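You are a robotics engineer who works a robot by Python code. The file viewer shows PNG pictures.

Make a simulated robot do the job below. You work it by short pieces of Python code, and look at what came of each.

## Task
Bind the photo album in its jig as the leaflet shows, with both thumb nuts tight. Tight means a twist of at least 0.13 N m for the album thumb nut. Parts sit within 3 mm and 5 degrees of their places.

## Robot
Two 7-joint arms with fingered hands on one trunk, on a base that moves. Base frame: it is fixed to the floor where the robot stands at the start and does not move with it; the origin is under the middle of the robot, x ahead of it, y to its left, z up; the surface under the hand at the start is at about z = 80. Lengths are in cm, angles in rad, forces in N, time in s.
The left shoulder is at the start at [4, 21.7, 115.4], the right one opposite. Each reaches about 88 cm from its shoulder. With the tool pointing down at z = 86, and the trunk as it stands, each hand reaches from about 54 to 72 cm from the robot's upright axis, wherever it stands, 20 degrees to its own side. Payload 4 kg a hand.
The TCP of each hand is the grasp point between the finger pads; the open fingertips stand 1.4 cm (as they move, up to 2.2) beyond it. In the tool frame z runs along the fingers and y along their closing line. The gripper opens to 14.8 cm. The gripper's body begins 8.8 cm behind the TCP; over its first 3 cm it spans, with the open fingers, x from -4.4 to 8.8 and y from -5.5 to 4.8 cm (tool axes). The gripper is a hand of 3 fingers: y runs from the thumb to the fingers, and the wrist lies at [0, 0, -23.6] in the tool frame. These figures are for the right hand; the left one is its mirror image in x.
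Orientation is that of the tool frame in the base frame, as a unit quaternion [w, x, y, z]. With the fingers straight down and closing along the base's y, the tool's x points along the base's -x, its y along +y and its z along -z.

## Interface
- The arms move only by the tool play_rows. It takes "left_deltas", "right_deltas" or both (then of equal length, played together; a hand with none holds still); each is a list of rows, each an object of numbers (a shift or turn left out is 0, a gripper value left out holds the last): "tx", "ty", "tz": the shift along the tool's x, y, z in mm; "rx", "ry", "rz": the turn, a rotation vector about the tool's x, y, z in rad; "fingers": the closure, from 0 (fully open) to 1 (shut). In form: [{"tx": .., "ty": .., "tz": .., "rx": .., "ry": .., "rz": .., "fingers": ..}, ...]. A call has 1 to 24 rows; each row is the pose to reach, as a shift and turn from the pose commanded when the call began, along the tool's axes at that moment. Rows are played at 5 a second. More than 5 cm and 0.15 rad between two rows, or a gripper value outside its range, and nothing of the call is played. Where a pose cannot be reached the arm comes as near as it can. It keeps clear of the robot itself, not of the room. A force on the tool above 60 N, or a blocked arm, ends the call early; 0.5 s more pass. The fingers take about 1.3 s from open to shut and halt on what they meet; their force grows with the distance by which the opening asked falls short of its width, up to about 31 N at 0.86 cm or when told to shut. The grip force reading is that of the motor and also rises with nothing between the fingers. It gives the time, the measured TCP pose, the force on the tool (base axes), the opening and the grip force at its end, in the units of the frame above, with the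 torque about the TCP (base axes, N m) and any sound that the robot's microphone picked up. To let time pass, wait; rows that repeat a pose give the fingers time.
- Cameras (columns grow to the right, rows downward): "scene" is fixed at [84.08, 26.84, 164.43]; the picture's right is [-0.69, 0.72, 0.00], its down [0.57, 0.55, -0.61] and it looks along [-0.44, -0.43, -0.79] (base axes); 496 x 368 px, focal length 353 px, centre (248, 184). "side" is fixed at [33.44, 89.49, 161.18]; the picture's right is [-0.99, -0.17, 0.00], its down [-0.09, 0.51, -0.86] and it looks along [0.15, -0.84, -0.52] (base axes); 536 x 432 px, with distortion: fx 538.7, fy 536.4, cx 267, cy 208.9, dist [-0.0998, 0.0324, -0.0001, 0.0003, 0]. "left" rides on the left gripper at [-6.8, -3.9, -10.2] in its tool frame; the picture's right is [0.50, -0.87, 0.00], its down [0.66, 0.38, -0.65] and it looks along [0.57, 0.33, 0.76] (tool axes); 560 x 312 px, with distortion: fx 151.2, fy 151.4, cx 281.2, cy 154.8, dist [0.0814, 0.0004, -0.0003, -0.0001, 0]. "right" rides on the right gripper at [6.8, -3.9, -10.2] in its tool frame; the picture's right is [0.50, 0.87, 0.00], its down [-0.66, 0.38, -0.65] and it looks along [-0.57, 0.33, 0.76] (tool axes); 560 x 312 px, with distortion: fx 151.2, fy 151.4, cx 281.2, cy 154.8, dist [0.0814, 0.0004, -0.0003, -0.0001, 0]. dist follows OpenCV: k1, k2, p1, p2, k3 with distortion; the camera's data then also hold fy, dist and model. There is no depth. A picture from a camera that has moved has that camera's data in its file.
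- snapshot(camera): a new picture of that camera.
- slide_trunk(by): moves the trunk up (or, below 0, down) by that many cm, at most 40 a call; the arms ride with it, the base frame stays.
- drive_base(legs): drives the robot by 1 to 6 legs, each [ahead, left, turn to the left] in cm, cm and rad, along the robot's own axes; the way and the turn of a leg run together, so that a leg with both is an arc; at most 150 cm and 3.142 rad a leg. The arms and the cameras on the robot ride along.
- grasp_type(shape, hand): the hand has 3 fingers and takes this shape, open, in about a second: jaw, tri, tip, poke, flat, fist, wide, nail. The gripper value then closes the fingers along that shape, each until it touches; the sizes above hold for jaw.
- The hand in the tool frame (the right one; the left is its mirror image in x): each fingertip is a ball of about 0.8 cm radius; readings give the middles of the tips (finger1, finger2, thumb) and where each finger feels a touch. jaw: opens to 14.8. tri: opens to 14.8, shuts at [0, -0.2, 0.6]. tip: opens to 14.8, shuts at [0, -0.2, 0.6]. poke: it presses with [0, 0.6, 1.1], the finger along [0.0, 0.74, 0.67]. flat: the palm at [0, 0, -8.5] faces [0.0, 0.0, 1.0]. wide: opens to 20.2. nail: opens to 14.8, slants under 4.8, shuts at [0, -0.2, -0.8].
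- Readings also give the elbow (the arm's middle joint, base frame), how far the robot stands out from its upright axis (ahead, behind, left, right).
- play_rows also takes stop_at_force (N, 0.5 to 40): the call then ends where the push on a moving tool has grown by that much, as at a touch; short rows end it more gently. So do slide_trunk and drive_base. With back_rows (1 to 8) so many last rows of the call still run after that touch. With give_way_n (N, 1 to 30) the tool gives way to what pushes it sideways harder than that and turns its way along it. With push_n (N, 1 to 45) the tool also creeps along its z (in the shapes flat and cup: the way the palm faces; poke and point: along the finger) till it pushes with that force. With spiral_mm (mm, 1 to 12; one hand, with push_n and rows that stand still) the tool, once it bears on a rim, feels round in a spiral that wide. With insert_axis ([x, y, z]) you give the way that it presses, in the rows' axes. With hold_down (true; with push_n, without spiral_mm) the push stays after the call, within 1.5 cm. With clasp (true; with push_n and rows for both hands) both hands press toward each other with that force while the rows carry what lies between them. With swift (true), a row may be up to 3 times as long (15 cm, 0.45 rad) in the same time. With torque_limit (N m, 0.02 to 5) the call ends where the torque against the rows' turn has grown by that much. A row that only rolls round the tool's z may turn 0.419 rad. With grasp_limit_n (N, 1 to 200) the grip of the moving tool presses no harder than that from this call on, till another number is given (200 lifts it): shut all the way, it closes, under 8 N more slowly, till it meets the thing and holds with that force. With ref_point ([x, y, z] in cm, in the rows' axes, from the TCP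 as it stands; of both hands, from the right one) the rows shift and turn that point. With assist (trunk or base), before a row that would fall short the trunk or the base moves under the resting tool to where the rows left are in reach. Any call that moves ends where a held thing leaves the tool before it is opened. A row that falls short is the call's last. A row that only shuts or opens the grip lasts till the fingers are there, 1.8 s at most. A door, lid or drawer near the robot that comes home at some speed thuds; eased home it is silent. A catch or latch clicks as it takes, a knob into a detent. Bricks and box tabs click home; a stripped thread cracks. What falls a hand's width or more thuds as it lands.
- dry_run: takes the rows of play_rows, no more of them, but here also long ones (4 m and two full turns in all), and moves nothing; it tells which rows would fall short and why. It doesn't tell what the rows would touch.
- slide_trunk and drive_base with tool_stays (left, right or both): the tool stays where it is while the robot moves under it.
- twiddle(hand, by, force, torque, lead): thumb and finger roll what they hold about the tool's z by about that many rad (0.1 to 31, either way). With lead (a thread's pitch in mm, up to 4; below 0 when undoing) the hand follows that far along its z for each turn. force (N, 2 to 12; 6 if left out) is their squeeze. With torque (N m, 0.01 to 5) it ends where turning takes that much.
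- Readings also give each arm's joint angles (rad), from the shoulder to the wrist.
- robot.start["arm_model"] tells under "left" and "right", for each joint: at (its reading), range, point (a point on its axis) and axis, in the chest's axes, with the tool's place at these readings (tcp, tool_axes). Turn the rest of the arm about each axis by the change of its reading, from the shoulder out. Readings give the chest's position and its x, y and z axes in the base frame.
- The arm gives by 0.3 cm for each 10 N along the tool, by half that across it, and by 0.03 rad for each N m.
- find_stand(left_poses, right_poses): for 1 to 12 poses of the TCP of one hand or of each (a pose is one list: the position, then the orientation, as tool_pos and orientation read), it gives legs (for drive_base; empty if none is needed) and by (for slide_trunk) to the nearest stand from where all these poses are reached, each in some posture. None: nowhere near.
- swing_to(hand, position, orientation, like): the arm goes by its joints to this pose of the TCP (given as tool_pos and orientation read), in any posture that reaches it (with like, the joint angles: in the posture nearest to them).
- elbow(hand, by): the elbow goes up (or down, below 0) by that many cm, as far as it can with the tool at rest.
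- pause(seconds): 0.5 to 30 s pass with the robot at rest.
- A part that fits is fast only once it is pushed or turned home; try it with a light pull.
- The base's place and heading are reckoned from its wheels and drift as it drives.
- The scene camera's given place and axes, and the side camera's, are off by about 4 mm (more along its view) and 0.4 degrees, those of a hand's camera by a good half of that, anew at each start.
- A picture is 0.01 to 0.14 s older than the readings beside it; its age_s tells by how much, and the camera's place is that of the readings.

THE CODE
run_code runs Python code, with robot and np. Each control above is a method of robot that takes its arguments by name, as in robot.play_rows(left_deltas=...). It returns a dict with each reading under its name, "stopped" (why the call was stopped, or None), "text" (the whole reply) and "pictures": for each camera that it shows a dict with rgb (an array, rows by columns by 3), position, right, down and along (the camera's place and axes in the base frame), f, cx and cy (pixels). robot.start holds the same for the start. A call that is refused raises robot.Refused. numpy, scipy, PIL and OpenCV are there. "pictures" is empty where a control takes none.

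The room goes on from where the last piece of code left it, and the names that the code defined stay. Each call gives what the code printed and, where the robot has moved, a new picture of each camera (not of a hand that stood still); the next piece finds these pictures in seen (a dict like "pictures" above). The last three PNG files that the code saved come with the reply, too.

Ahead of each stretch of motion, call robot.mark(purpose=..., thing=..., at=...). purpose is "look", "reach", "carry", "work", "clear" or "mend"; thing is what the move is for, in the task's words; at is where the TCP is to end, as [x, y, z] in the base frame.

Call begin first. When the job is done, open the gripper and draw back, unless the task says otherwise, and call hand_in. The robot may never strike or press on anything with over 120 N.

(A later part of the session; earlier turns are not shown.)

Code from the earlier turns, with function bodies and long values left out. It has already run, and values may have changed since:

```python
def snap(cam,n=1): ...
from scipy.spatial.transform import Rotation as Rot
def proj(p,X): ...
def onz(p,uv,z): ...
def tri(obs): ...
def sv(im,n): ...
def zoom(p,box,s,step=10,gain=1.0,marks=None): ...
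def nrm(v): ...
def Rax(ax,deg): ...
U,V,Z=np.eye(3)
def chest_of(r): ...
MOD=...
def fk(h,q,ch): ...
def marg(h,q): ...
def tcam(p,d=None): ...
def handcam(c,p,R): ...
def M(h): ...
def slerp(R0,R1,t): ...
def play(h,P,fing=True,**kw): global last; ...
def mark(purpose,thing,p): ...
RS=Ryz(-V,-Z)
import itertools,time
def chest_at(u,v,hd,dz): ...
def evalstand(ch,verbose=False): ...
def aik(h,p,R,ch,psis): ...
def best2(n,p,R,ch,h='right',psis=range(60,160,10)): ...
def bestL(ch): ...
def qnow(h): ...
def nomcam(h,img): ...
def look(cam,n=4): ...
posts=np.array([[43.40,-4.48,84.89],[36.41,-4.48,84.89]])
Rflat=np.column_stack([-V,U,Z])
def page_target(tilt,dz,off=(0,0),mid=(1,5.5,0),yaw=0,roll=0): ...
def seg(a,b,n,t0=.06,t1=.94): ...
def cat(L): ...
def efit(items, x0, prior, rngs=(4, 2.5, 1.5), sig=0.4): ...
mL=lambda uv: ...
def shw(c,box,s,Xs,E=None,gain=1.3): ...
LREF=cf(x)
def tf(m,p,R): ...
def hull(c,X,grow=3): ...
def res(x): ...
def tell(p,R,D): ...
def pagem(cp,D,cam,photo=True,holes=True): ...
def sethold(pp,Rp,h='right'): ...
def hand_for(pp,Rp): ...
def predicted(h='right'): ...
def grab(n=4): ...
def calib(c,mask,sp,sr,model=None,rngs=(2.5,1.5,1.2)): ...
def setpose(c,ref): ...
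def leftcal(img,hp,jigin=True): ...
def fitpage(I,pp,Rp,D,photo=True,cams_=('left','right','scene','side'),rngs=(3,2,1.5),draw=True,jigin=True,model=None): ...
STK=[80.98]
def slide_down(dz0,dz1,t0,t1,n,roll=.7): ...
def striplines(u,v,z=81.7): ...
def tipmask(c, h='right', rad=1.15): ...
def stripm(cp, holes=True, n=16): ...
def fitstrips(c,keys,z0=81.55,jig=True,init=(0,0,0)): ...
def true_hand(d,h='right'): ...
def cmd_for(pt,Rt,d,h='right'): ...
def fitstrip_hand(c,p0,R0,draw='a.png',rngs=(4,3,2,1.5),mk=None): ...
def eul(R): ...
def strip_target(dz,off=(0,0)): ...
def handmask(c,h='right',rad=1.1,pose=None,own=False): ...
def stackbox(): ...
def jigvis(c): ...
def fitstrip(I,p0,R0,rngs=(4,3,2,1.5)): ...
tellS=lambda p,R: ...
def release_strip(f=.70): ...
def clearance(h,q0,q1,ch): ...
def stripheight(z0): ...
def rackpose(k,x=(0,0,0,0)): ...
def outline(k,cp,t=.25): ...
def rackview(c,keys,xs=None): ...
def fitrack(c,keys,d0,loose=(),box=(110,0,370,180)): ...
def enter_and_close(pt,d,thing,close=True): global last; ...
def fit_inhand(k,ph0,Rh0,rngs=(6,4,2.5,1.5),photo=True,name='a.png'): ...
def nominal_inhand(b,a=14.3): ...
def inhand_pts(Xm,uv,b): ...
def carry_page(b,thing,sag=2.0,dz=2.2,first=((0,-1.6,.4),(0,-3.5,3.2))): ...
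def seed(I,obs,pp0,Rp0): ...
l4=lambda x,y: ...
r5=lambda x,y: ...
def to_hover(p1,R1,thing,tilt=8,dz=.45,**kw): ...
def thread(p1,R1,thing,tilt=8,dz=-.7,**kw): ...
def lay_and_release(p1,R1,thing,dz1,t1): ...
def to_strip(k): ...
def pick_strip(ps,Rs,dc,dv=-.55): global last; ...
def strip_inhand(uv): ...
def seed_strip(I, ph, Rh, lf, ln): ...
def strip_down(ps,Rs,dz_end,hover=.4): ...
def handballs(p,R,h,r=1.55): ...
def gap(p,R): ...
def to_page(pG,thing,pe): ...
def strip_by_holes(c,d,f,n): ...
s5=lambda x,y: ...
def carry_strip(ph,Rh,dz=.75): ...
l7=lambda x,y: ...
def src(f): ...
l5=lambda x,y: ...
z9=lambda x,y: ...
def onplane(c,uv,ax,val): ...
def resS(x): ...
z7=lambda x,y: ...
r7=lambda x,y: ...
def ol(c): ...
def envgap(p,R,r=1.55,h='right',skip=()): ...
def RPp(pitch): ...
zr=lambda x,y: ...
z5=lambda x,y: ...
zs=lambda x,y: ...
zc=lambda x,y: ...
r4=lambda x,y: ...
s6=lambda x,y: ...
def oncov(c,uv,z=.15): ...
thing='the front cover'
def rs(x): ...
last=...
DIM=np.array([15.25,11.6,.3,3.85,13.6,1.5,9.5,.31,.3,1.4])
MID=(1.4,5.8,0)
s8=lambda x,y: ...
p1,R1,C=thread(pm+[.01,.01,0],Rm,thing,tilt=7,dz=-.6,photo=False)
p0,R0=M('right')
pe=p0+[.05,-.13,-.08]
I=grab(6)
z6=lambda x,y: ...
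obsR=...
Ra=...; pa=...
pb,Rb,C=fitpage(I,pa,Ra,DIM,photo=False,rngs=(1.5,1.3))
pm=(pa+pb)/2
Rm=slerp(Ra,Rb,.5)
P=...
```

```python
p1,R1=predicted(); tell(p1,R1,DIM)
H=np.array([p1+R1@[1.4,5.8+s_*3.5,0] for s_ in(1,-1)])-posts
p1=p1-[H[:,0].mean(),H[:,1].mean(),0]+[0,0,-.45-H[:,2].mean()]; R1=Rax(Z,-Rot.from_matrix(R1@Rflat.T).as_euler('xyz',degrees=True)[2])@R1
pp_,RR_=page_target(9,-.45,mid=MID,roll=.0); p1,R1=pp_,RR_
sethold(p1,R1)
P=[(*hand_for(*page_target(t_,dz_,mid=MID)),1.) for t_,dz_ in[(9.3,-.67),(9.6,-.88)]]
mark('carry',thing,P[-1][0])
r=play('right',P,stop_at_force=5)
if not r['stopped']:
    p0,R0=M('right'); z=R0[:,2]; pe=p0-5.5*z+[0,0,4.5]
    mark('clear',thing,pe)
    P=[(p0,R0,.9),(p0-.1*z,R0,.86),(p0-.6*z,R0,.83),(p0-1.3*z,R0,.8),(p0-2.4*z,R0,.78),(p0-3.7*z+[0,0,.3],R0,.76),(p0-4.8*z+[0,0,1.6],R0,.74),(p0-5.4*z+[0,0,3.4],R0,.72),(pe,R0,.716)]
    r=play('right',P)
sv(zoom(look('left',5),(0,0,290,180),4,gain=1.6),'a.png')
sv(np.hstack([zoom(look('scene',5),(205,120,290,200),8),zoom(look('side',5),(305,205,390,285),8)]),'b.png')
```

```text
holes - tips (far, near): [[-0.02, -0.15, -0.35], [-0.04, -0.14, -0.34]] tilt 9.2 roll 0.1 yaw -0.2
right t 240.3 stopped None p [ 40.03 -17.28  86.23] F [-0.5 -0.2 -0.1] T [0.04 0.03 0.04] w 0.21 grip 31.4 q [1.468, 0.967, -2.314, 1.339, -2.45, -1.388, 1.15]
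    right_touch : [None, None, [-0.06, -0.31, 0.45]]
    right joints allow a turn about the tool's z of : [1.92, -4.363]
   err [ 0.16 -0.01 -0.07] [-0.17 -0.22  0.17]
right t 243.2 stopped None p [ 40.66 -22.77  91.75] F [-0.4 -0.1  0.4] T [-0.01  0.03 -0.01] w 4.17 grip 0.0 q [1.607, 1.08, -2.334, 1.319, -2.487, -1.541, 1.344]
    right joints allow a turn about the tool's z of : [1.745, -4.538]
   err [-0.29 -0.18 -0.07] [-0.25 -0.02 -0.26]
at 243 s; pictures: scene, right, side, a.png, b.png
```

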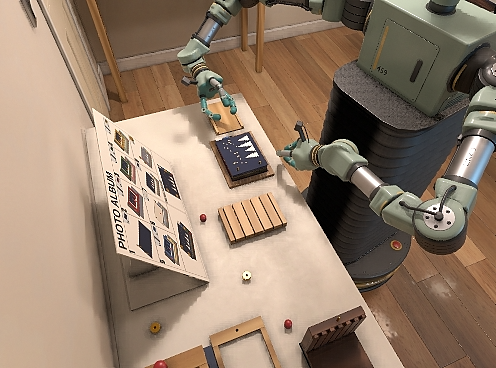

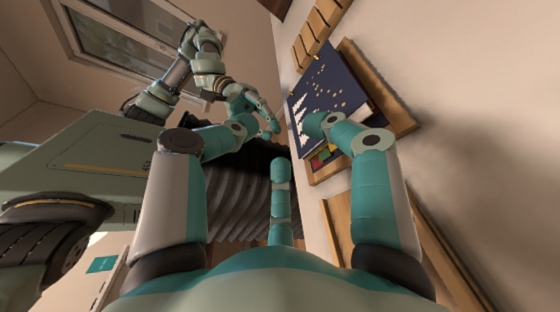

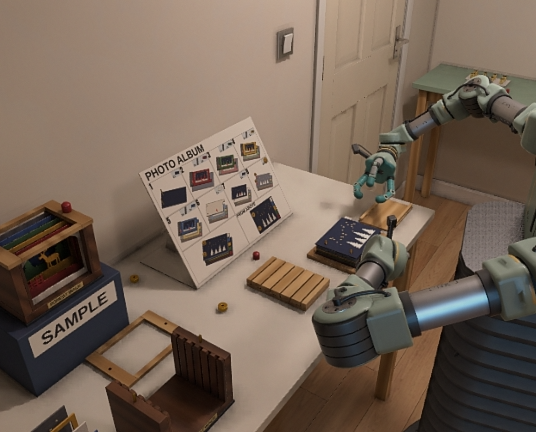

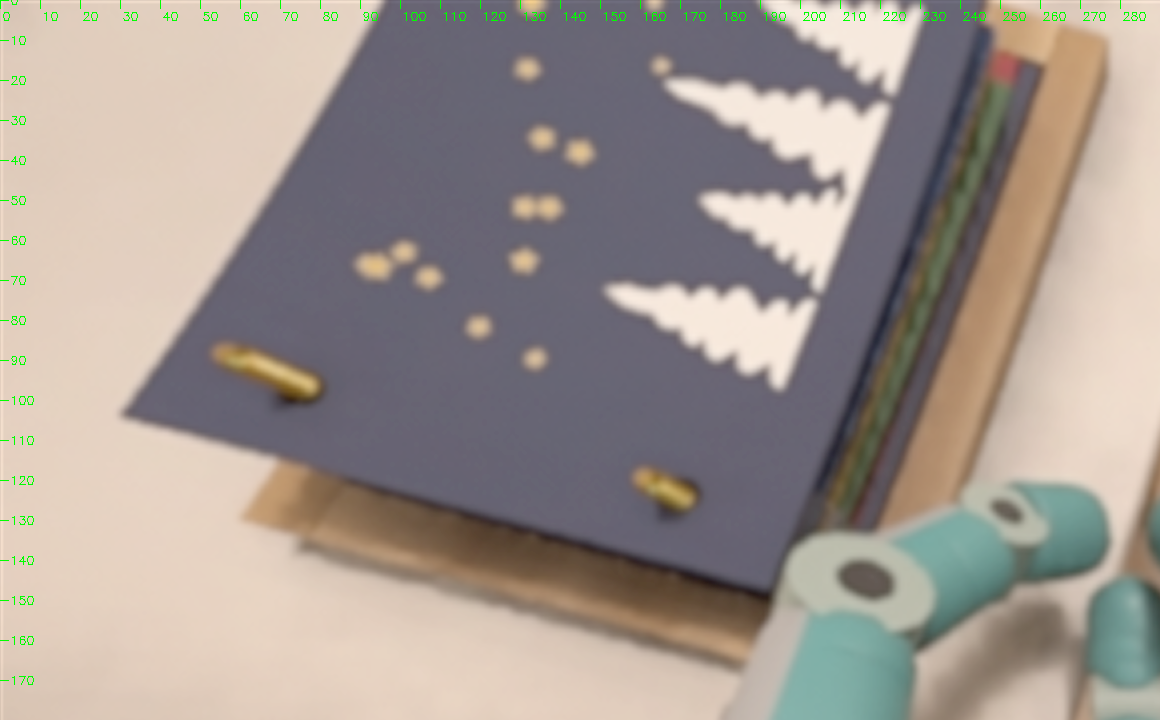

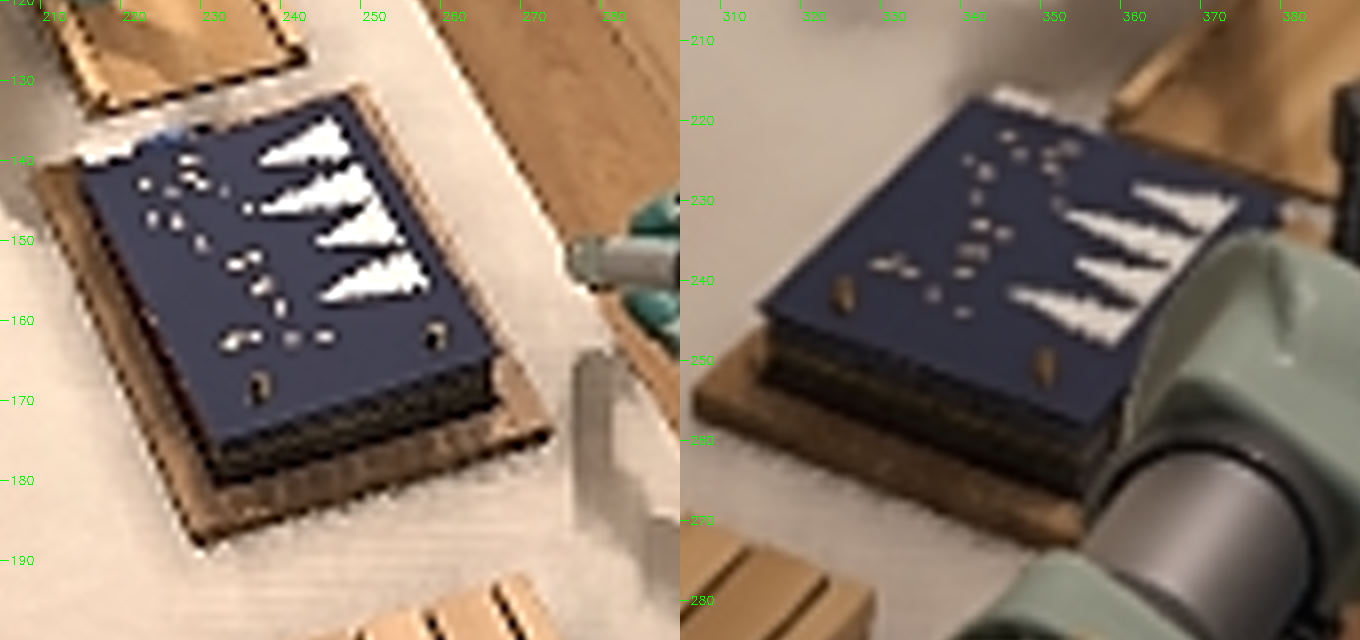

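```python
STK[0]=83.95
I=grab(6)
cL=leftcal(I['left'],hull(setpose(I['left'],LREF),np.array([[a,b,z] for a in(33.9,45.9) for b in(-2.9,-19.9) for z in(81,84)]),5))
p1,R1=page_target(0,-1.12,mid=MID)
def pg(x): R=Rot.from_rotvec(x[3:]).as_matrix()@R1; return p1+R1@MID+x[:3]-R@MID,R
its=[(lambda x,c=c:c,lambda x,c=c:tf(cat([seg((0,0,.15),(0,11.6,.15),16),seg((0,11.6,.15),(15.25,11.6,.15),16)]),*pg(x)),mk_) for c,mk_ in [(cL,mL),(I['side'],lambda uv:np.ones(len(uv),bool))]]
x,inf=efit(its,np.zeros(6),lambda x:np.r_[x[:2]/.04,x[2]/.3,x[3:]/.01],rngs=(3,2,1.5)); tell(*pg(x),DIM); print(inf['n'],inf['med'])
cs=look('side',16); cc=look('scene',16)
sv(zoom(cs,(90,100,300,340),5,gain=1.3),'a.png'); sv(zoom(cc,(75,90,300,368),4.5 if False else 4,gain=1.1),'b.png')
```

```text
left cal [0.01 0.02 0.03] [ 0.   -0.01 -0.01] 32 0.08 tips [[57.0, 88.0], [161.9, 119.5]]
holes - tips (far, near): [[0.01, 0.08, -1.13], [-0.01, -0.05, -1.07]] tilt -0.2 roll 0.5 yaw 1.0
57 0.06
at 243 s; pictures: a.png, b.png
```

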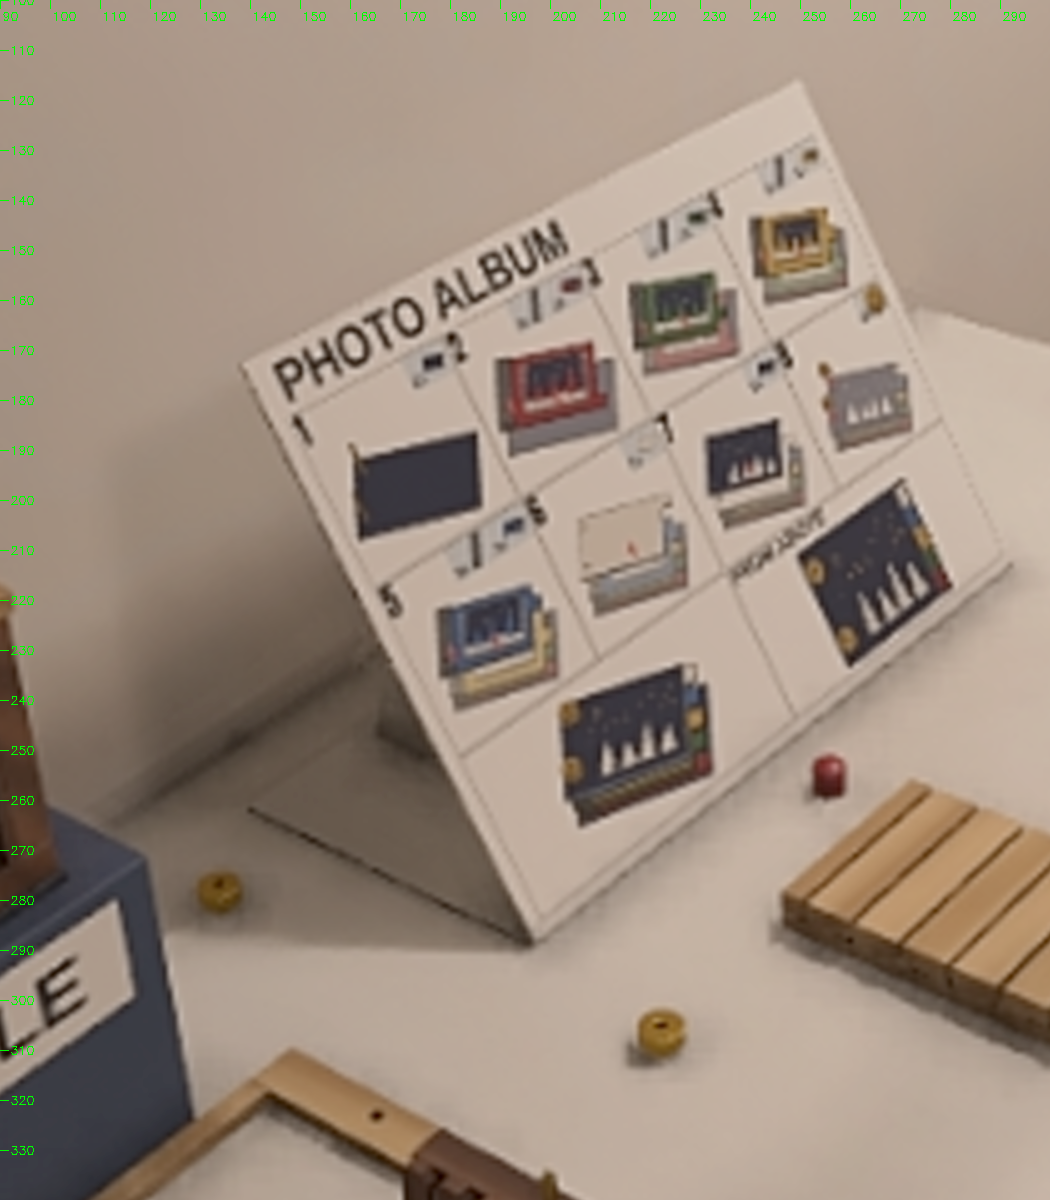

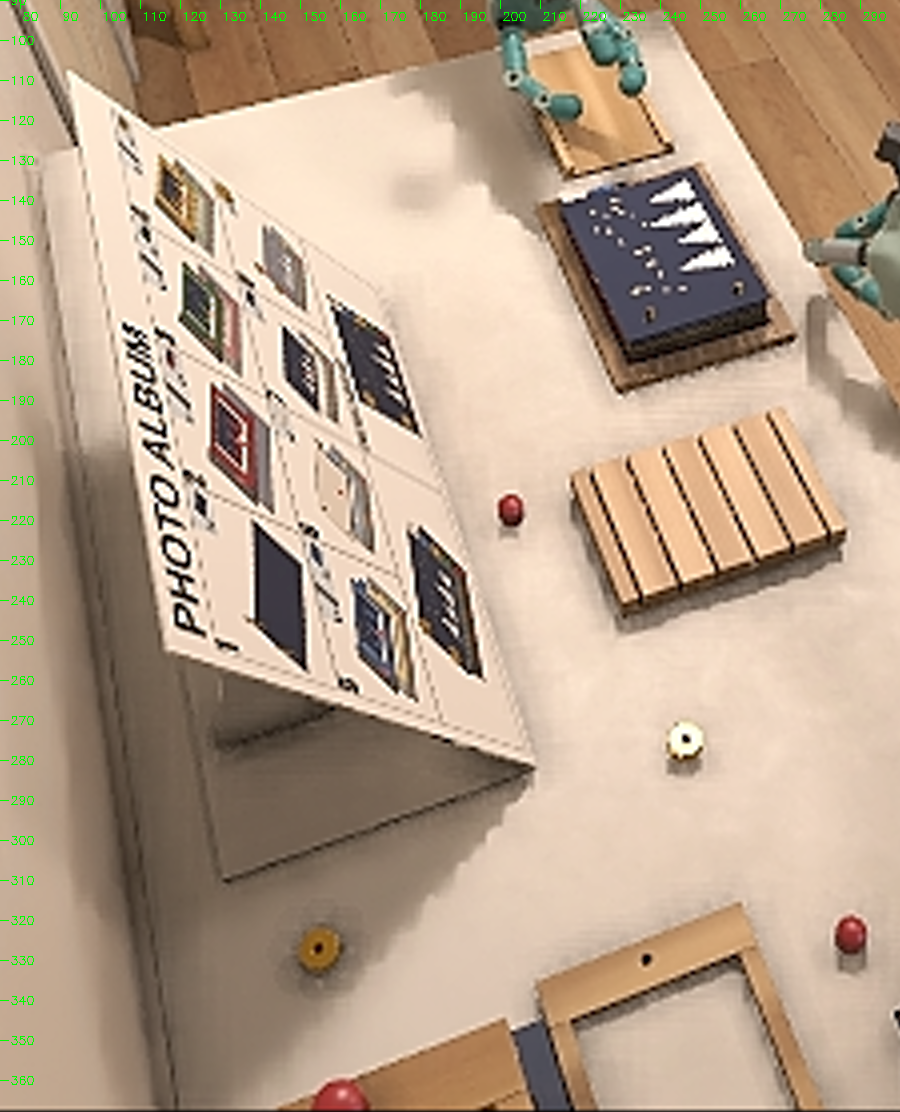

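```python
a5=lambda x,y:(90+x/5,100+y/5); b4=lambda x,y:(75+x/4,90+y/4)
for n_,a_,b_ in [('leaf top left',(241,366),(167,652)),('leaf bottom left',(533,943),(534,768)),('leaf top right',(799,80),(68,73)),('foot back left',(248,810),(224,882)),('nutA hole',(662,1025),(686,739)),('nutB hole',(219,886),(318,948)),('knob',(829,768),(511,506)),('frame corner',(293,1050),(741,903))]:
    X,e=tri([(cs,np.array(a5(*a_))),(cc,np.array(b4(*b_)))]); print(n_,X.round(2),e)
print('box bottom front right',onz(cs,a5(191,1120),79.8).round(1))
X0_=onz(cs,a5(191,1120),79.8); print('box top',onplane(cs,a5(147,860),1,X0_[1]).round(1), onplane(cs,a5(52,808),1,X0_[1]).round(1))
print('wall/table back',onz(cc,b4(160,1100),79.8).round(1),onz(cc,b4(45,170),79.8).round(1),onz(cc,b4(176,1100),79.8).round(1))
sv(np.hstack([zoom(cs,(126,270,142,286),30,gain=1.8),zoom(cs,(214,299,230,315),30,gain=1.6)]),'a.png')
sv(zoom(look('side',4),(0,180,300,432),4,gain=1.4),'b.png')
print(last['text'].split('trunk travel')[1])
```

```text
leaf top left [ 76.47  23.89 106.07] [array([ 0.2, -0.2]), array([-0.1,  0.4])]
leaf bottom left [61.57 23.97 79.98] [array([-0.1,  0. ]), array([ 0. , -0.1])]
leaf top right [ 76.15 -17.92 106.32] [array([ 0.1, -0.2]), array([-0. ,  0.2])]
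foot back left [80.73 23.83 79.48] [array([-0.1,  0.1]), array([ 0. , -0.1])]
nutA hole [52.26 25.98 81.  ] [array([-0.2,  0.2]), array([ 0. , -0.3])]
nutB hole [76.21 29.96 80.6 ] [array([-0.1,  0.1]), array([ 0. , -0.1])]
knob [57.46  5.83 81.07] [array([ 0., -0.]), array([-0.,  0.])]
frame corner [55.37 41.37 90.87] [array([10. , -6.4]), array([-0.3, 12.2])]
box bottom front right [66.  41.5 79.8]
box top [65.7 41.5 94.2] [71.5 41.5 94.3]
wall/table back [85.9 34.4 79.8] [ 84.4 -41.5  79.8] [85.1 34.7 79.8]
 left (down, up): [-32.4, 18.2]
robot x, y, heading: [-11.41, 1.48, -0.218]
stands out: [55.5, 27.6, 42.7, 60.6]
chest position: [-11.18, 1.11, 115.37]
chest axes: [[0.9761, -0.2174, -0.0041], [0.2174, 0.9761, 0.0015], [0.0037, -0.0023, 1.0]]
at 243 s; pictures: a.png, b.png
```

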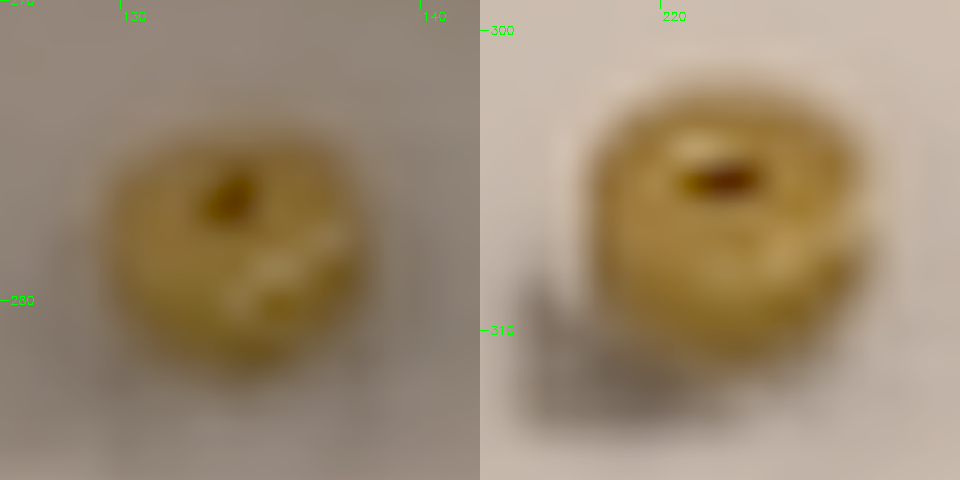

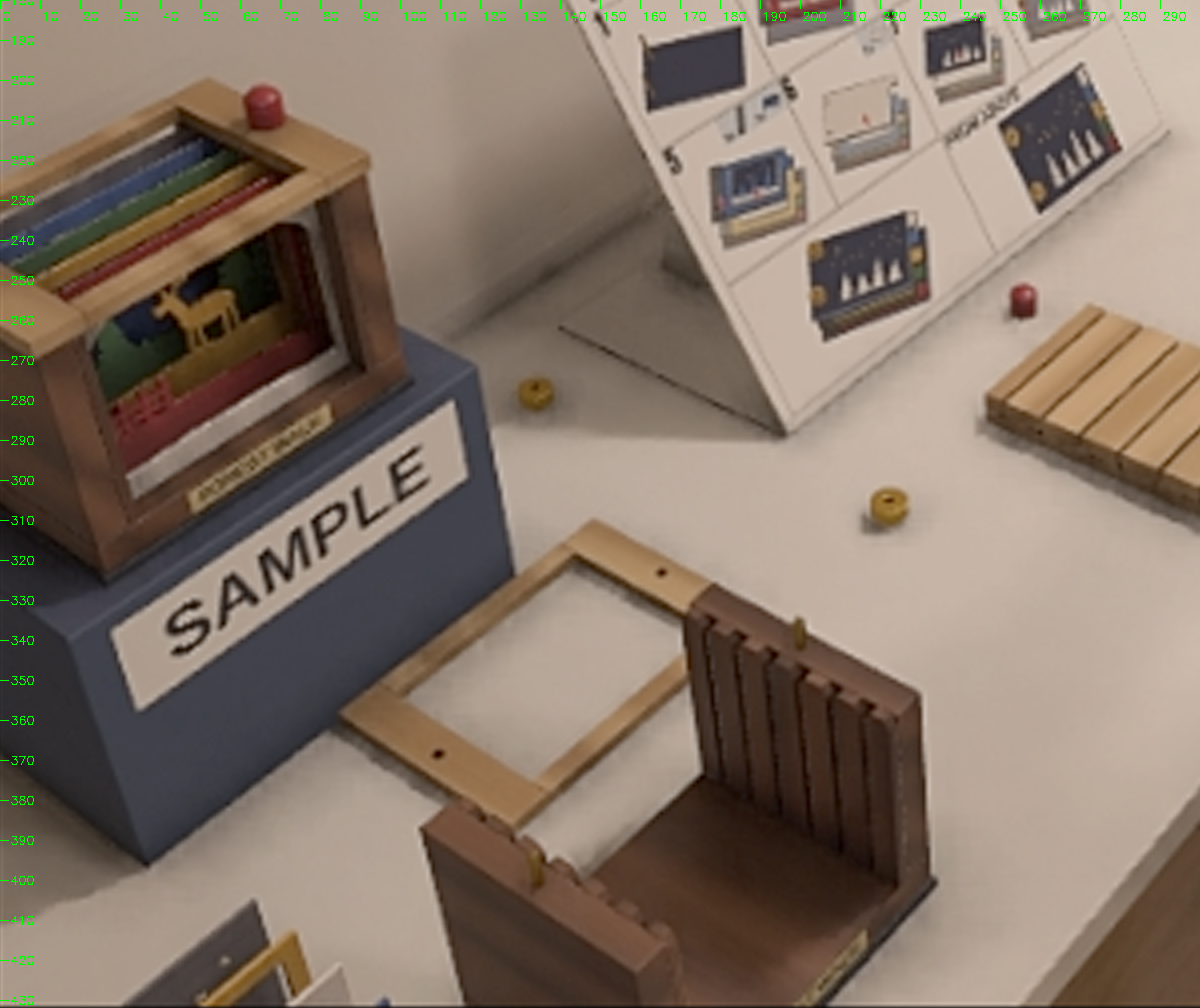

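```python
ch=chest_of(last)
def armpts(h,q,ch):
    pp_,RR,P_,A=fk(h,q,ch); return pp_,RR,P_,A
ims=[]
for h,c,box,k in [('right',cs,(335,70,535,220),5),('left',cc,(265,100,496,270),4)]:
    pp_,RR,P_,A=fk(h,qnow(h),ch); W=pp_-23.6*RR[:,2]
    X=[np.array([W+A[5]*t for t in np.arange(-6,6.1,1)]),np.array([W+RR[:,2]*t for t in np.arange(0,24,2)]),np.array([W+(P_[3]-W)*t for t in np.linspace(0,1,12)])]
    n_=nrm(W-c['position']); e1=nrm(np.cross(n_,Z)); e2=np.cross(n_,e1)
    X.append(np.array([W+5*(np.cos(t)*e1+np.sin(t)*e2) for t in np.linspace(0,6.28,40)]))
    print(h,'W',W.round(1),'E',P_[3].round(1),'S',P_[1].round(1),np.linalg.norm(P_[3]-W).round(1))
    ims.append(shw(c,box,k,X))
sv(ims[0],'a.png'); sv(ims[1],'b.png')
pp_,RR,P_,A=fk('left',qnow('left'),ch); W=pp_-23.6*RR[:,2]
n_=nrm(W-cs['position']); e1=nrm(np.cross(n_,Z)); e2=np.cross(n_,e1)
sv(shw(cs,(290,205,536,400),4,[np.array([W+A[5]*t for t in np.arange(-6,6.1,1)]),np.array([W+RR[:,2]*t for t in np.arange(0,24,2)]),np.array([W+(P_[3]-W)*t for t in np.linspace(0,1,12)]),np.array([W+5*(np.cos(t)*e1+np.sin(t)*e2) for t in np.linspace(0,6.28,40)])]),'c.png')
print(MOD['left']['rng'].round(2)); print(MOD['right']['rng'].round(2)); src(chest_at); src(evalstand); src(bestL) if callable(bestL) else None
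```

```text
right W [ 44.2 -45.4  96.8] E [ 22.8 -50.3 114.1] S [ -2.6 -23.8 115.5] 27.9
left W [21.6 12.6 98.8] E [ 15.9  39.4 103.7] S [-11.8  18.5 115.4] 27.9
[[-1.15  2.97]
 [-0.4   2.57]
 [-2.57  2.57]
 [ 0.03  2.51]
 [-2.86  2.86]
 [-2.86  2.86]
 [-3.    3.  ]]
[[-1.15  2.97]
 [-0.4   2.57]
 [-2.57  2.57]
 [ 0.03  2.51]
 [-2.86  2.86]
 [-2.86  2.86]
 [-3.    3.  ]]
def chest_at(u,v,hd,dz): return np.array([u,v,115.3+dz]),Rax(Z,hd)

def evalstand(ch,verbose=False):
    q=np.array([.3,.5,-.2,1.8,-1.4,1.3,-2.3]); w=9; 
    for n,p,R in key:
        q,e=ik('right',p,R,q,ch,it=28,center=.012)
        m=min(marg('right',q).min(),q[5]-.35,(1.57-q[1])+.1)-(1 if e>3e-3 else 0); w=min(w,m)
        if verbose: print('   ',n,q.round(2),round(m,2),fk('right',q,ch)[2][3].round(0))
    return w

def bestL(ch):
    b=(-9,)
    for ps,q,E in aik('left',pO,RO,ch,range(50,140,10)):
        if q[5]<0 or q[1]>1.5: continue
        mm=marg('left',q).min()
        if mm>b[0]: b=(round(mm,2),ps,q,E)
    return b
at 243 s; pictures: a.png, b.png, c.png
```

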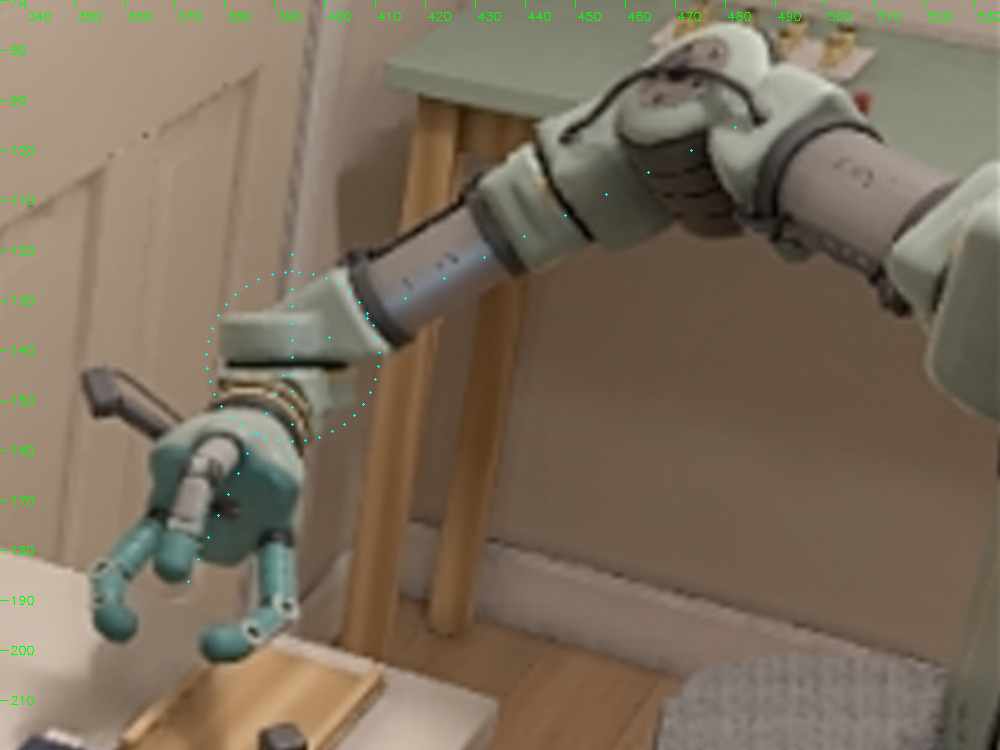

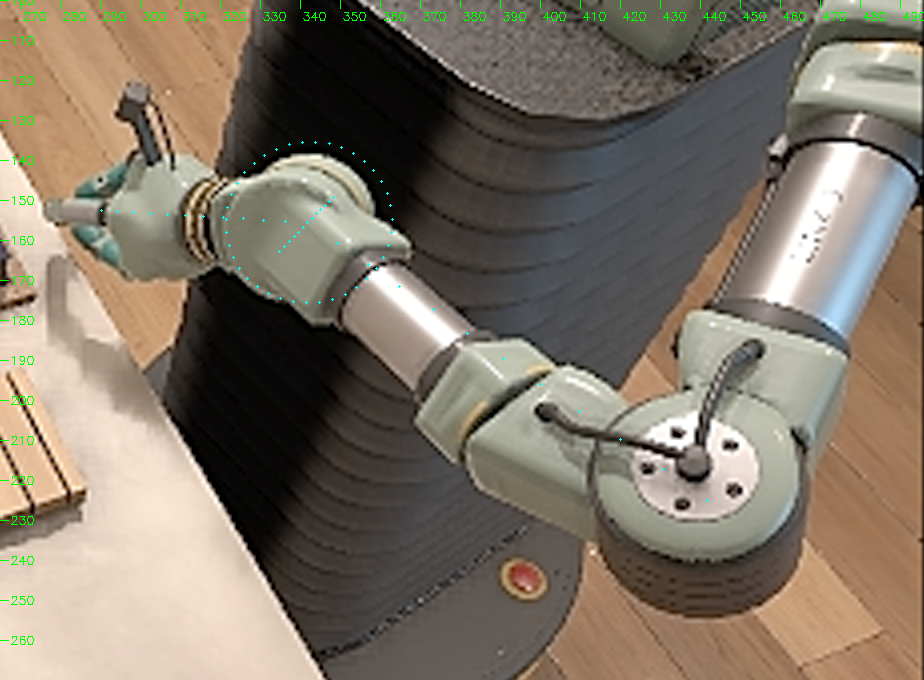

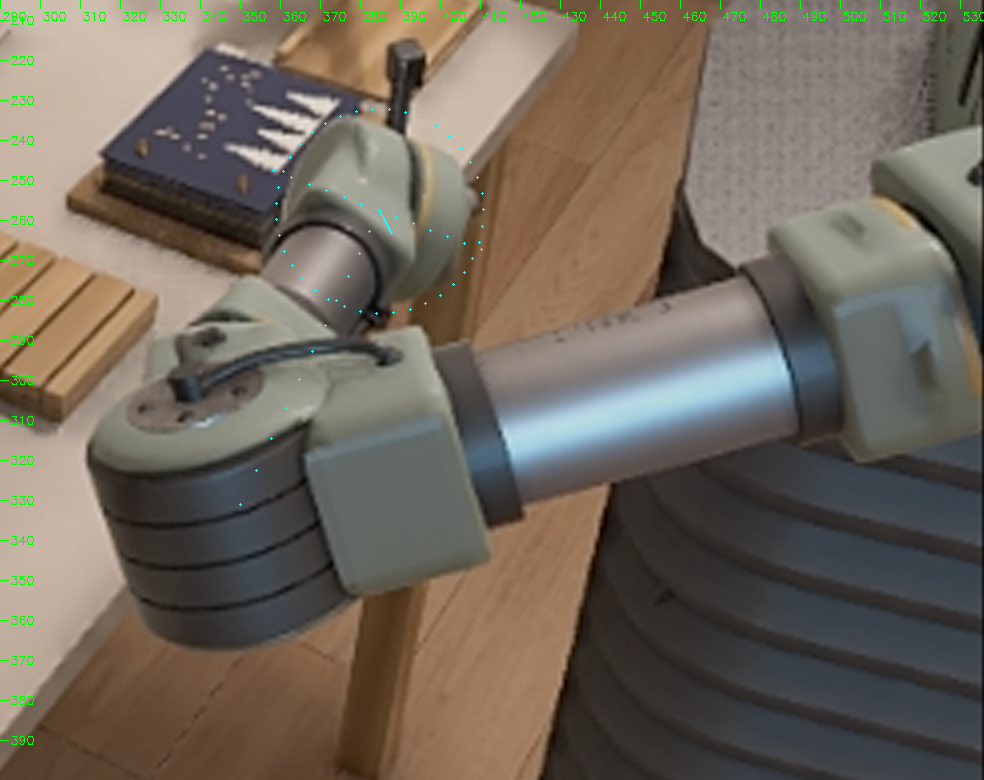

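```python
def RV(yaw,leanv=0,leanu=0):
    # vertical left hand; yaw = direction (deg, table frame) in which its camera stands out
    c0=np.degrees(np.arctan2(*(RS@np.array([-6.8,-3.9,0]))[[1,0]]))
    return Rax(V,leanu)@Rax(U,-leanv)@Rax(Z,yaw-c0)@RS
print((RV(150)@[-6.8,-3.9,0]).round(1),(RV(150,3)@[0,0,-23.6]).round(1))
NA=np.array([52.3,25.95,80.5]); NB=np.array([76.15,29.95,80.5])
def bestv(h,p,R,ch,psis=range(70,170,10),q7=False):
    b=(-9,None,None,None)
    for ps,q,E in aik(h,p,R,ch,psis):
        if q[5]<0 or q[1]>1.5 or q[4]>0.3: continue
        m=marg(h,q); mm=min(m[:6].min() if not q7 else m.min(),q[5]-.25,1.62-q[1],q[3]-.25)
        if mm>b[0]: b=(round(float(mm),2),ps,q,E)
    return b
t0=time.time(); res_=[]
for u_ in (0,3,6):
  for v_ in (8,14,20):
    for hd in (-20,-35,-50):
      for dz_ in (0,-8):
        ch=chest_at(u_,v_,hd,dz_)
        bs=[bestv('left',p_,RV(150),ch,range(80,170,20)) for p_ in (NB+[0,0,6],NB,NA+[0,0,.5],posts[0]+[0,0,.5],posts[1]+[0,0,.5])]
        res_.append((min(b[0] for b in bs),u_,v_,hd,dz_,[b[0] for b in bs]))
res_.sort(reverse=True)
for r_ in res_[:14]: print(r_)
print(time.time()-t0)
# column size
for uv_ in [(328,108),(322,140),(352,112),(396,129),(440,128)]: print(uv_,[onz(cc,uv_,z_).round(0) for z_ in (76,85)])
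```

```text
[-6.8  3.9  0. ] [ 0.   1.2 23.6]
(0.46, 3, 14, -20, -8, [0.46, 0.46, 0.46, 0.54, 0.48])
(0.46, 0, 20, -35, 0, [0.6, 0.51, 0.46, 0.71, 0.64])
(0.44, 3, 8, -20, -8, [0.46, 0.46, 0.44, 0.64, 0.46])
(0.42, 0, 20, -35, -8, [0.61, 0.61, 0.42, 0.72, 0.66])
(0.41, 6, 14, -20, 0, [0.74, 0.67, 0.41, 0.5, 0.42])
(0.38, 6, 8, -20, 0, [0.74, 0.67, 0.38, 0.57, 0.41])
(0.37, 3, 20, -35, 0, [0.65, 0.68, 0.37, 0.68, 0.6])
(0.35, 6, 14, -20, -8, [0.75, 0.75, 0.35, 0.52, 0.44])
(0.33, 3, 20, -20, -8, [0.38, 0.37, 0.53, 0.37, 0.33])
(0.33, 3, 14, -20, 0, [0.44, 0.33, 0.52, 0.52, 0.46])
(0.33, 3, 8, -20, 0, [0.44, 0.33, 0.49, 0.66, 0.48])
(0.32, 6, 8, -20, -8, [0.73, 0.75, 0.32, 0.56, 0.39])
(0.32, 0, 14, -35, -8, [0.64, 0.63, 0.32, 0.67, 0.51])
(0.31, 3, 20, -35, -8, [0.65, 0.65, 0.31, 0.7, 0.62])
2.4964945316314697
(328, 108) [array([ -1., -27.,  76.]), array([  6., -18.,  85.])]
(322, 140) [array([  9., -13.,  76.]), array([15., -5., 85.])]
(352, 112) [array([ -9., -22.,  76.]), array([ -1., -13.,  85.])]
(396, 129) [array([-18.,  -8.,  76.]), array([-10.,  -1.,  85.])]
(440, 128) [array([-34.,  -3.,  76.]), array([-23.,   4.,  85.])]
at 243 s; pictures: none, as the robot has not moved
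```

```python
STAND=(0,19.5,-34); chN=chest_at(*STAND,0)
def armballs(h,q,ch,r=2.2):
    pp_,RR,P_,A=fk(h,q,ch); C_,rr=handballs(pp_,RR,h,r); rr=rr.copy(); rr[-2]=5.0; W=pp_-23.6*RR[:,2]; E=P_[3]; S=P_[1]
    B=[(W+(E-W)*t,4.3) for t in (.2,.4,.6)]+[(W+(E-W)*.8,5.5),(E,7.5)]+[(E+(S-E)*t,5.5) for t in (.25,.5,.75)]
    return np.vstack([C_,[b for b,_ in B]]),np.r_[rr,[b for _,b in B]]
BOX=dict(album=([34,-20.2,80],[45.8,-3,84.0]),posts=([36.2,-4.7,80],[43.6,-4.3,84.9]),jig=([32.6,-21.7,79],[47.2,-1.5,81]),rack=([36,4.8,79],[53.3,16.6,82.4]),plinth=([65.7,41.3,79],[82,68,94.3]),sample=([67.5,43,94],[80,65,108.5]),dark=([35,44,79],[50,66,94]),wall=([85,-99,0],[99,99,200]),knob=([46.5,38.5,79],[49,41.5,82]),frame=([52,37,79],[65,60,80.9]),table=([28.5,-45,70],[85,120,79.8]))
def envd(C_,rr,skip=()):
    o={k:float((np.linalg.norm(np.maximum(0,np.maximum(np.array(lo)-C_,C_-hi)),axis=1)-rr).min().round(1)) for k,(lo,hi) in BOX.items() if k not in skip}
    e=nrm([14.9,0,26.1]); s_=np.clip((C_-[61.6,0,80])@e,0,30.1); Q=np.c_[np.full(len(C_),61.6),np.clip(C_[:,1],-18,23.95),np.full(len(C_),80)]+s_[:,None]*e
    o['leaf']=float((np.linalg.norm(C_-Q,axis=1)-rr).min().round(1)); return o
def near(o,lim=4): return {k:v for k,v in o.items() if v<lim}
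for n_,p_,R_ in [('B',NB,RV(150)),('B3',NB,RV(150,3)),('A',NA,RV(150)),('far',posts[0]+[0,0,.3],RV(150)),('near',posts[1]+[0,0,.3],RV(150))]:
    for ps in (90,110,130):
        b=bestv('left',p_,R_,chN,[ps])
        if b[2] is not None: print(n_,ps,b[0],b[2].round(2),b[3].round(0),near(envd(*armballs('left',b[2],chN),skip=('table','posts'))))
def Rdir(az,pitch,roll):
    z=np.array([np.cos(np.radians(az))*np.cos(np.radians(pitch)),np.sin(np.radians(az))*np.cos(np.radians(pitch)),-np.sin(np.radians(pitch))]); x=nrm(Z-z*(Z@z)); R=np.column_stack([x,np.cross(z,x),z]); return R@Rax(Z,roll)
cands=[]
for az in range(-10,71,10):
  for pitch in (40,50,60):
    for roll in range(-180,180,15):
      for tip in [(37,-14.5),(40,-14.5)]:
        R_=Rdir(az,pitch,roll); p_=np.array([*tip,85.3])-.6*R_[:,2]; C_,rr=handballs(p_,R_,'right',1.2)
        p_[2]+=83.95-(C_[:45,2]-rr[:45]+.1)[[0,15,30]].min(); C_,rr=handballs(p_,R_,'right',1.2)
        if (C_[:,2]-rr)[np.r_[5:15,20:30,35:49]].min()<84.3: continue
        rad=np.linalg.norm(C_[:,None,:2]-posts[None,:,:2],axis=2).min(1)-rr
        need=np.where(C_[:,2]+rr>91,11.0,np.where(C_[:,2]+rr>87,7.5,5.5))
        if (rad<need).any(): continue
        c_=handcam(cn_ if False else nomcam('right',I['right']),p_,R_); cp=c_['position']; ok=True
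        for X in posts:
            d_=nrm(X-cp); t_=(C_[:-1]-cp)@d_; dd=np.linalg.norm(C_[:-1]-cp-np.maximum(t_,0)[:,None]*d_,axis=1)-rr[:-1]
            uv=proj(c_,X[None])[0]
            if dd.min()<1.0 or d_@c_['along']<.5 or not(30<uv[0]<530 and 25<uv[1]<280): ok=False
        if not ok: continue
        D_=np.linalg.norm(posts-cp,axis=1); el=np.degrees(np.arcsin((cp[2]-85)/D_))
        cands.append((D_.mean()+.15*max(0,el.mean()-22),az,pitch,roll,tip,p_,R_,cp,D_,el))
cands.sort(key=lambda a:a[0]); print(len(cands)); k=0
for a in cands[:80]:
    bs=[best2(n_,a[5],a[6],chN,psis=range(60,140,10)) for n_ in ('s','p')]
    if max(b[0] for b in bs)>.3:
        print(round(a[0],1),a[1:5],'cam',a[7].round(0),a[8].round(0),a[9].round(0),[(float(b[0]),b[1],None if b[2] is None else b[2].round(1).tolist()) for b in bs]); k+=1
        if k>11: break
print(qnow('right'))
```

```text
B 90 0.49 [ 1.32  0.81 -1.45  0.74 -2.16  1.68  1.58] [ 51.  41. 109.] {'wall': 3.5, 'leaf': 1.0}
B 110 0.49 [ 1.47  0.8  -1.89  0.74 -1.76  1.5   1.64] [ 51.  40. 112.] {'wall': 3.5, 'leaf': 1.0}
B 130 0.25 [ 1.6   0.74 -2.31  0.74 -1.36  1.34  1.64] [ 52.  39. 114.] {'wall': 3.5, 'leaf': 1.0}
B3 90 0.5 [ 1.31  0.83 -1.44  0.75 -2.1   1.65  1.57] [ 51.  42. 109.] {'sample': 3.4, 'wall': 3.5, 'leaf': 2.3}
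B3 110 0.5 [ 1.47  0.82 -1.89  0.75 -1.7   1.47  1.62] [ 51.  41. 112.] {'sample': 3.6, 'wall': 3.5, 'leaf': 2.3}
B3 130 0.25 [ 1.61  0.76 -2.32  0.75 -1.3   1.31  1.61] [ 52.  40. 114.] {'wall': 3.5, 'leaf': 2.3}
A 90 0.48 [ 1.1   1.14 -1.35  2.02 -2.39  1.77  2.49] [ 47.  53. 108.] {}
A 110 0.45 [ 1.68  1.1  -2.12  2.02 -2.11  1.36  2.72] [ 48.  51. 116.] {}
A 130 -0.07 [ 2.01  0.91 -2.63  2.02 -1.88  0.97  2.89] [ 49.  46. 123.] {}
far 90 0.62 [ 1.46  0.31 -1.62  1.6  -2.24  1.8   2.9 ] [ 49.  23. 111.] {'album': -0.4, 'jig': 2.6}
far 110 0.61 [ 1.68  0.26 -1.96  1.6  -1.88  1.44  3.05] [ 49.  21. 118.] {'album': -0.4, 'jig': 2.6}
far 130 0.29 [ 1.87  0.15 -2.27  1.6  -1.52  1.1   3.09] [ 46.  19. 124.] {'album': -0.4, 'jig': 2.6}
near 90 0.6 [ 1.46  0.25 -1.64  1.77 -2.26  1.81  3.12] [ 48.  21. 111.] {'album': -0.4, 'jig': 2.6}
near 110 0.6 [ 1.69  0.2  -1.95  1.77 -1.92  1.42 -2.99] [ 48.  19. 119.] {'album': -0.4, 'jig': 2.6}
near 130 0.32 [ 1.89  0.08 -2.24  1.77 -1.59  1.06 -2.92] [ 45.  16. 125.] {'album': -0.4, 'jig': 2.6}
0
[ 1.607  1.08  -2.334  1.319 -2.487 -1.541  1.344]
at 243 s; pictures: none, as the robot has not moved
```

```python
from collections import Counter
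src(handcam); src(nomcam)
why=Counter(); cands=[]; cR0=nomcam('right',tcam(snap('right',1)))
for az in range(-20,71,10):
  for pitch in (45,55,65,75):
    for roll in range(-180,180,15):
      for tip in [(37,-15.5),(40,-15.5)]:
        R_=Rdir(az,pitch,roll); p_=np.array([*tip,85.3])-.6*R_[:,2]; C_,rr=handballs(p_,R_,'right',1.2)
        p_[2]+=83.95-(C_[:45,2]-rr[:45]+.1)[[0,15,30]].min(); C_,rr=handballs(p_,R_,'right',1.2)
        if (C_[:,2]-rr)[np.r_[7:15,22:30,37:49]].min()<84.1: why['low']+=1; continue
        rad=np.linalg.norm(C_[:,None,:2]-posts[None,:,:2],axis=2).min(1)-rr
        need=np.where(C_[:,2]+rr>92,11.0,np.where(C_[:,2]+rr>87,7.5,5.5))
        if (rad<need).any(): why['rad']+=1; continue
        c_=handcam(cR0,p_,R_); cp=c_['position']; ok=True
        for X in posts:
            d_=nrm(X-cp); t_=(C_[:-1]-cp)@d_; dd=np.linalg.norm(C_[:-1]-cp-np.maximum(t_,0)[:,None]*d_,axis=1)-rr[:-1]
            uv=proj(c_,X[None])[0]
            if dd.min()<.8: ok=False; why['occ']+=1
            elif d_@c_['along']<.45 or not(25<uv[0]<535 and 18<uv[1]<290): ok=False; why['fov']+=1
        if not ok: continue
        D_=np.linalg.norm(posts-cp,axis=1); el=np.degrees(np.arcsin((cp[2]-85)/D_))
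        cands.append((D_.mean()+.15*max(0,el.mean()-22),az,pitch,roll,tip,p_,R_,cp,D_,el,proj(c_,posts)))
cands.sort(key=lambda a:a[0]); print(len(cands),why); k=0
for i,a in enumerate(cands[:200]):
    bs=[best2(n_,a[5],a[6],chN,psis=range(60,140,10)) for n_ in ('s','p')]
    if max(b[0] for b in bs)>.3:
        print(i,round(a[0],1),a[1:5],'cam',a[7].round(0),a[8].round(0),a[9].round(0),a[10].round(0).tolist(),[(float(b[0]),b[1],None if b[2] is None else b[2].round(1).tolist()) for b in bs]); k+=1
        if k>13: break
```

```text
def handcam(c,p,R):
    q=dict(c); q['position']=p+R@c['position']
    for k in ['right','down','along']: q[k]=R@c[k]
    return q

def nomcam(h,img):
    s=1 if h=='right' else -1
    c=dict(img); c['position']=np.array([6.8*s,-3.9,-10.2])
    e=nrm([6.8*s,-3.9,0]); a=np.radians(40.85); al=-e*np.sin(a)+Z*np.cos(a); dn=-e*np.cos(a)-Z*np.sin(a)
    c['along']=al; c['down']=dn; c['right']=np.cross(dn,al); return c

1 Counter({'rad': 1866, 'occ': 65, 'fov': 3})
at 243 s; pictures: none, as the robot has not moved
```

```python
why=Counter(); cands=[]
for az in range(-20,81,10):
  for pitch in (45,55,65):
    for roll in range(-180,180,15):
      for tip in [(37,-16.5),(41,-16.5)]:
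        R_=Rdir(az,pitch,roll); p_=np.array([*tip,85.3])-.6*R_[:,2]; C_,rr=handballs(p_,R_,'right',1.2)
        p_[2]+=83.95-(C_[:45,2]-rr[:45]+.1)[[0,15,30]].min(); C_,rr=handballs(p_,R_,'right',1.2)
        if (C_[:,2]-rr)[np.r_[7:15,22:30,37:49]].min()<84.1: why['low']+=1; continue
        rad=np.linalg.norm(C_[:,None,:2]-posts[None,:,:2],axis=2).min(1)-rr
        need=np.where(C_[:,2]+rr>87,8.5,5.5)
        if (rad<need).any(): why['rad']+=1; continue
        c_=handcam(cR0,p_,R_); cp=c_['position']; ok=True
        for X in posts:
            d_=nrm(X-cp); t_=(C_[:-1]-cp)@d_; dd=np.linalg.norm(C_[:-1]-cp-np.maximum(t_,0)[:,None]*d_,axis=1)-rr[:-1]
            uv=proj(c_,X[None])[0]
            if dd.min()<.5: ok=False; why['occ']+=1
            elif d_@c_['along']<.45 or not(25<uv[0]<535 and 18<uv[1]<290): ok=False; why['fov']+=1
        if not ok: continue
        D_=np.linalg.norm(posts-cp,axis=1); el=np.degrees(np.arcsin((cp[2]-85)/D_))
        cands.append((D_.mean()+.15*max(0,el.mean()-22),az,pitch,roll,tip,p_,R_,cp,D_,el,proj(c_,posts),rad[C_[:,2]+rr>87].min()))
cands.sort(key=lambda a:a[0]); print(len(cands),why); k=0
for i,a in enumerate(cands[:200]):
    bs=[best2(n_,a[5],a[6],chN,psis=range(60,140,10)) for n_ in ('s','p')]
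    if max(b[0] for b in bs)>.3:
        print(i,round(a[0],1),a[1:5],'rad',a[11].round(1),'cam',a[7].round(0),a[8].round(0),a[9].round(0),a[10].round(0).tolist(),[(float(b[0]),b[1],None if b[2] is None else b[2].round(1).tolist()) for b in bs]); k+=1
        if k>15: break
```

```text
105 Counter({'rad': 813, 'occ': 635, 'fov': 258})
0 19.4 (30, 45, -120, (41, -16.5)) rad 8.5 cam [ 28. -19.  88.] [21. 17.] [ 9. 11.] [[374.0, 109.0], [455.0, 55.0]] [(0.7, 70, [1.0, 0.7, -1.1, 1.8, -2.2, 1.1, 2.1]), (-9.0, None, None)]
1 19.4 (40, 55, -105, (41, -16.5)) rad 8.5 cam [ 29. -19.  91.] [21. 17.] [17. 21.] [[376.0, 109.0], [442.0, 37.0]] [(0.82, 80, [1.2, 0.7, -1.4, 1.7, -2.0, 1.2, 2.2]), (-9.0, None, None)]
2 19.6 (50, 55, -90, (41, -16.5)) rad 8.9 cam [ 30. -19.  92.] [21. 18.] [19. 24.] [[372.0, 100.0], [423.0, 18.0]] [(0.86, 80, [1.2, 0.6, -1.4, 1.6, -1.8, 1.3, 2.1]), (-9.0, None, None)]
3 19.7 (40, 45, -105, (41, -16.5)) rad 9.0 cam [ 29. -20.  89.] [22. 18.] [12. 14.] [[366.0, 97.0], [433.0, 28.0]] [(0.82, 70, [1.0, 0.7, -1.1, 1.7, -2.0, 1.2, 2.1]), (-9.0, None, None)]
4 20.6 (60, 65, -90, (41, -16.5)) rad 8.8 cam [ 31. -20.  93.] [22. 19.] [23. 27.] [[374.0, 127.0], [425.0, 59.0]] [(0.94, 90, [1.4, 0.5, -1.6, 1.5, -1.8, 1.3, 2.0]), (-9.0, None, None)]
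5 20.7 (50, 55, -105, (41, -16.5)) rad 9.3 cam [ 30. -21.  91.] [22. 19.] [16. 19.] [[362.0, 122.0], [420.0, 66.0]] [(0.95, 80, [1.2, 0.6, -1.4, 1.6, -1.8, 1.3, 1.9]), (-9.0, None, None)]
6 20.7 (20, 45, -120, (37, -16.5)) rad 8.5 cam [ 24. -17.  88.] [23. 18.] [ 8. 11.] [[369.0, 114.0], [419.0, 78.0]] [(0.43, 70, [0.8, 0.8, -1.0, 2.0, -2.4, 1.2, 2.5]), (-9.0, None, None)]
7 20.7 (40, 45, -120, (41, -16.5)) rad 9.4 cam [ 29. -21.  88.] [23. 19.] [ 9. 10.] [[358.0, 118.0], [426.0, 77.0]] [(0.82, 70, [1.0, 0.7, -1.1, 1.7, -2.0, 1.2, 1.8]), (-9.0, None, None)]
8 20.8 (60, 55, -90, (41, -16.5)) rad 9.5 cam [ 30. -21.  92.] [22. 19.] [18. 22.] [[360.0, 115.0], [407.0, 50.0]] [(0.99, 80, [1.3, 0.6, -1.4, 1.4, -1.7, 1.4, 1.8]), (-9.0, None, None)]
9 20.8 (40, 55, -90, (37, -16.5)) rad 8.6 cam [ 25. -17.  92.] [23. 18.] [18. 23.] [[371.0, 109.0], [400.0, 52.0]] [(0.6, 70, [1.0, 0.7, -1.1, 1.8, -2.1, 1.4, 2.4]), (-9.0, None, None)]
10 20.9 (70, 65, -75, (41, -16.5)) rad 9.0 cam [ 32. -20.  94.] [21. 19.] [25. 30.] [[376.0, 120.0], [417.0, 45.0]] [(0.9, 90, [1.4, 0.5, -1.6, 1.4, -1.7, 1.4, 2.0]), (-9.0, None, None)]
11 21.0 (30, 45, -105, (37, -16.5)) rad 8.9 cam [ 24. -17.  89.] [24. 18.] [11. 14.] [[363.0, 103.0], [403.0, 57.0]] [(0.57, 60, [0.7, 0.7, -0.8, 1.9, -2.3, 1.3, 2.3]), (-9.0, None, None)]
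12 21.0 (50, 45, -105, (41, -16.5)) rad 9.8 cam [ 29. -22.  89.] [23. 19.] [11. 13.] [[352.0, 110.0], [409.0, 55.0]] [(0.96, 70, [1.0, 0.7, -1.1, 1.6, -1.8, 1.3, 1.7]), (-9.0, None, None)]
13 21.1 (70, 55, -75, (41, -16.5)) rad 9.8 cam [ 31. -21.  93.] [22. 19.] [21. 25.] [[359.0, 111.0], [394.0, 39.0]] [(0.91, 90, [1.4, 0.5, -1.6, 1.3, -1.5, 1.4, 1.8]), (-9.0, None, None)]
14 21.1 (50, 55, -75, (37, -16.5)) rad 8.9 cam [ 26. -18.  93.] [23. 19.] [21. 26.] [[369.0, 103.0], [387.0, 41.0]] [(0.67, 60, [0.9, 0.6, -0.9, 1.7, -2.2, 1.6, 2.3]), (-9.0, None, None)]
15 21.2 (80, 65, -60, (41, -16.5)) rad 9.1 cam [ 32. -20.  95.] [21. 19.] [28. 33.] [[379.0, 114.0], [409.0, 32.0]] [(0.85, 90, [1.4, 0.4, -1.6, 1.3, -1.7, 1.5, 2.0]), (-9.0, None, None)]
at 243 s; pictures: none, as the robot has not moved
```

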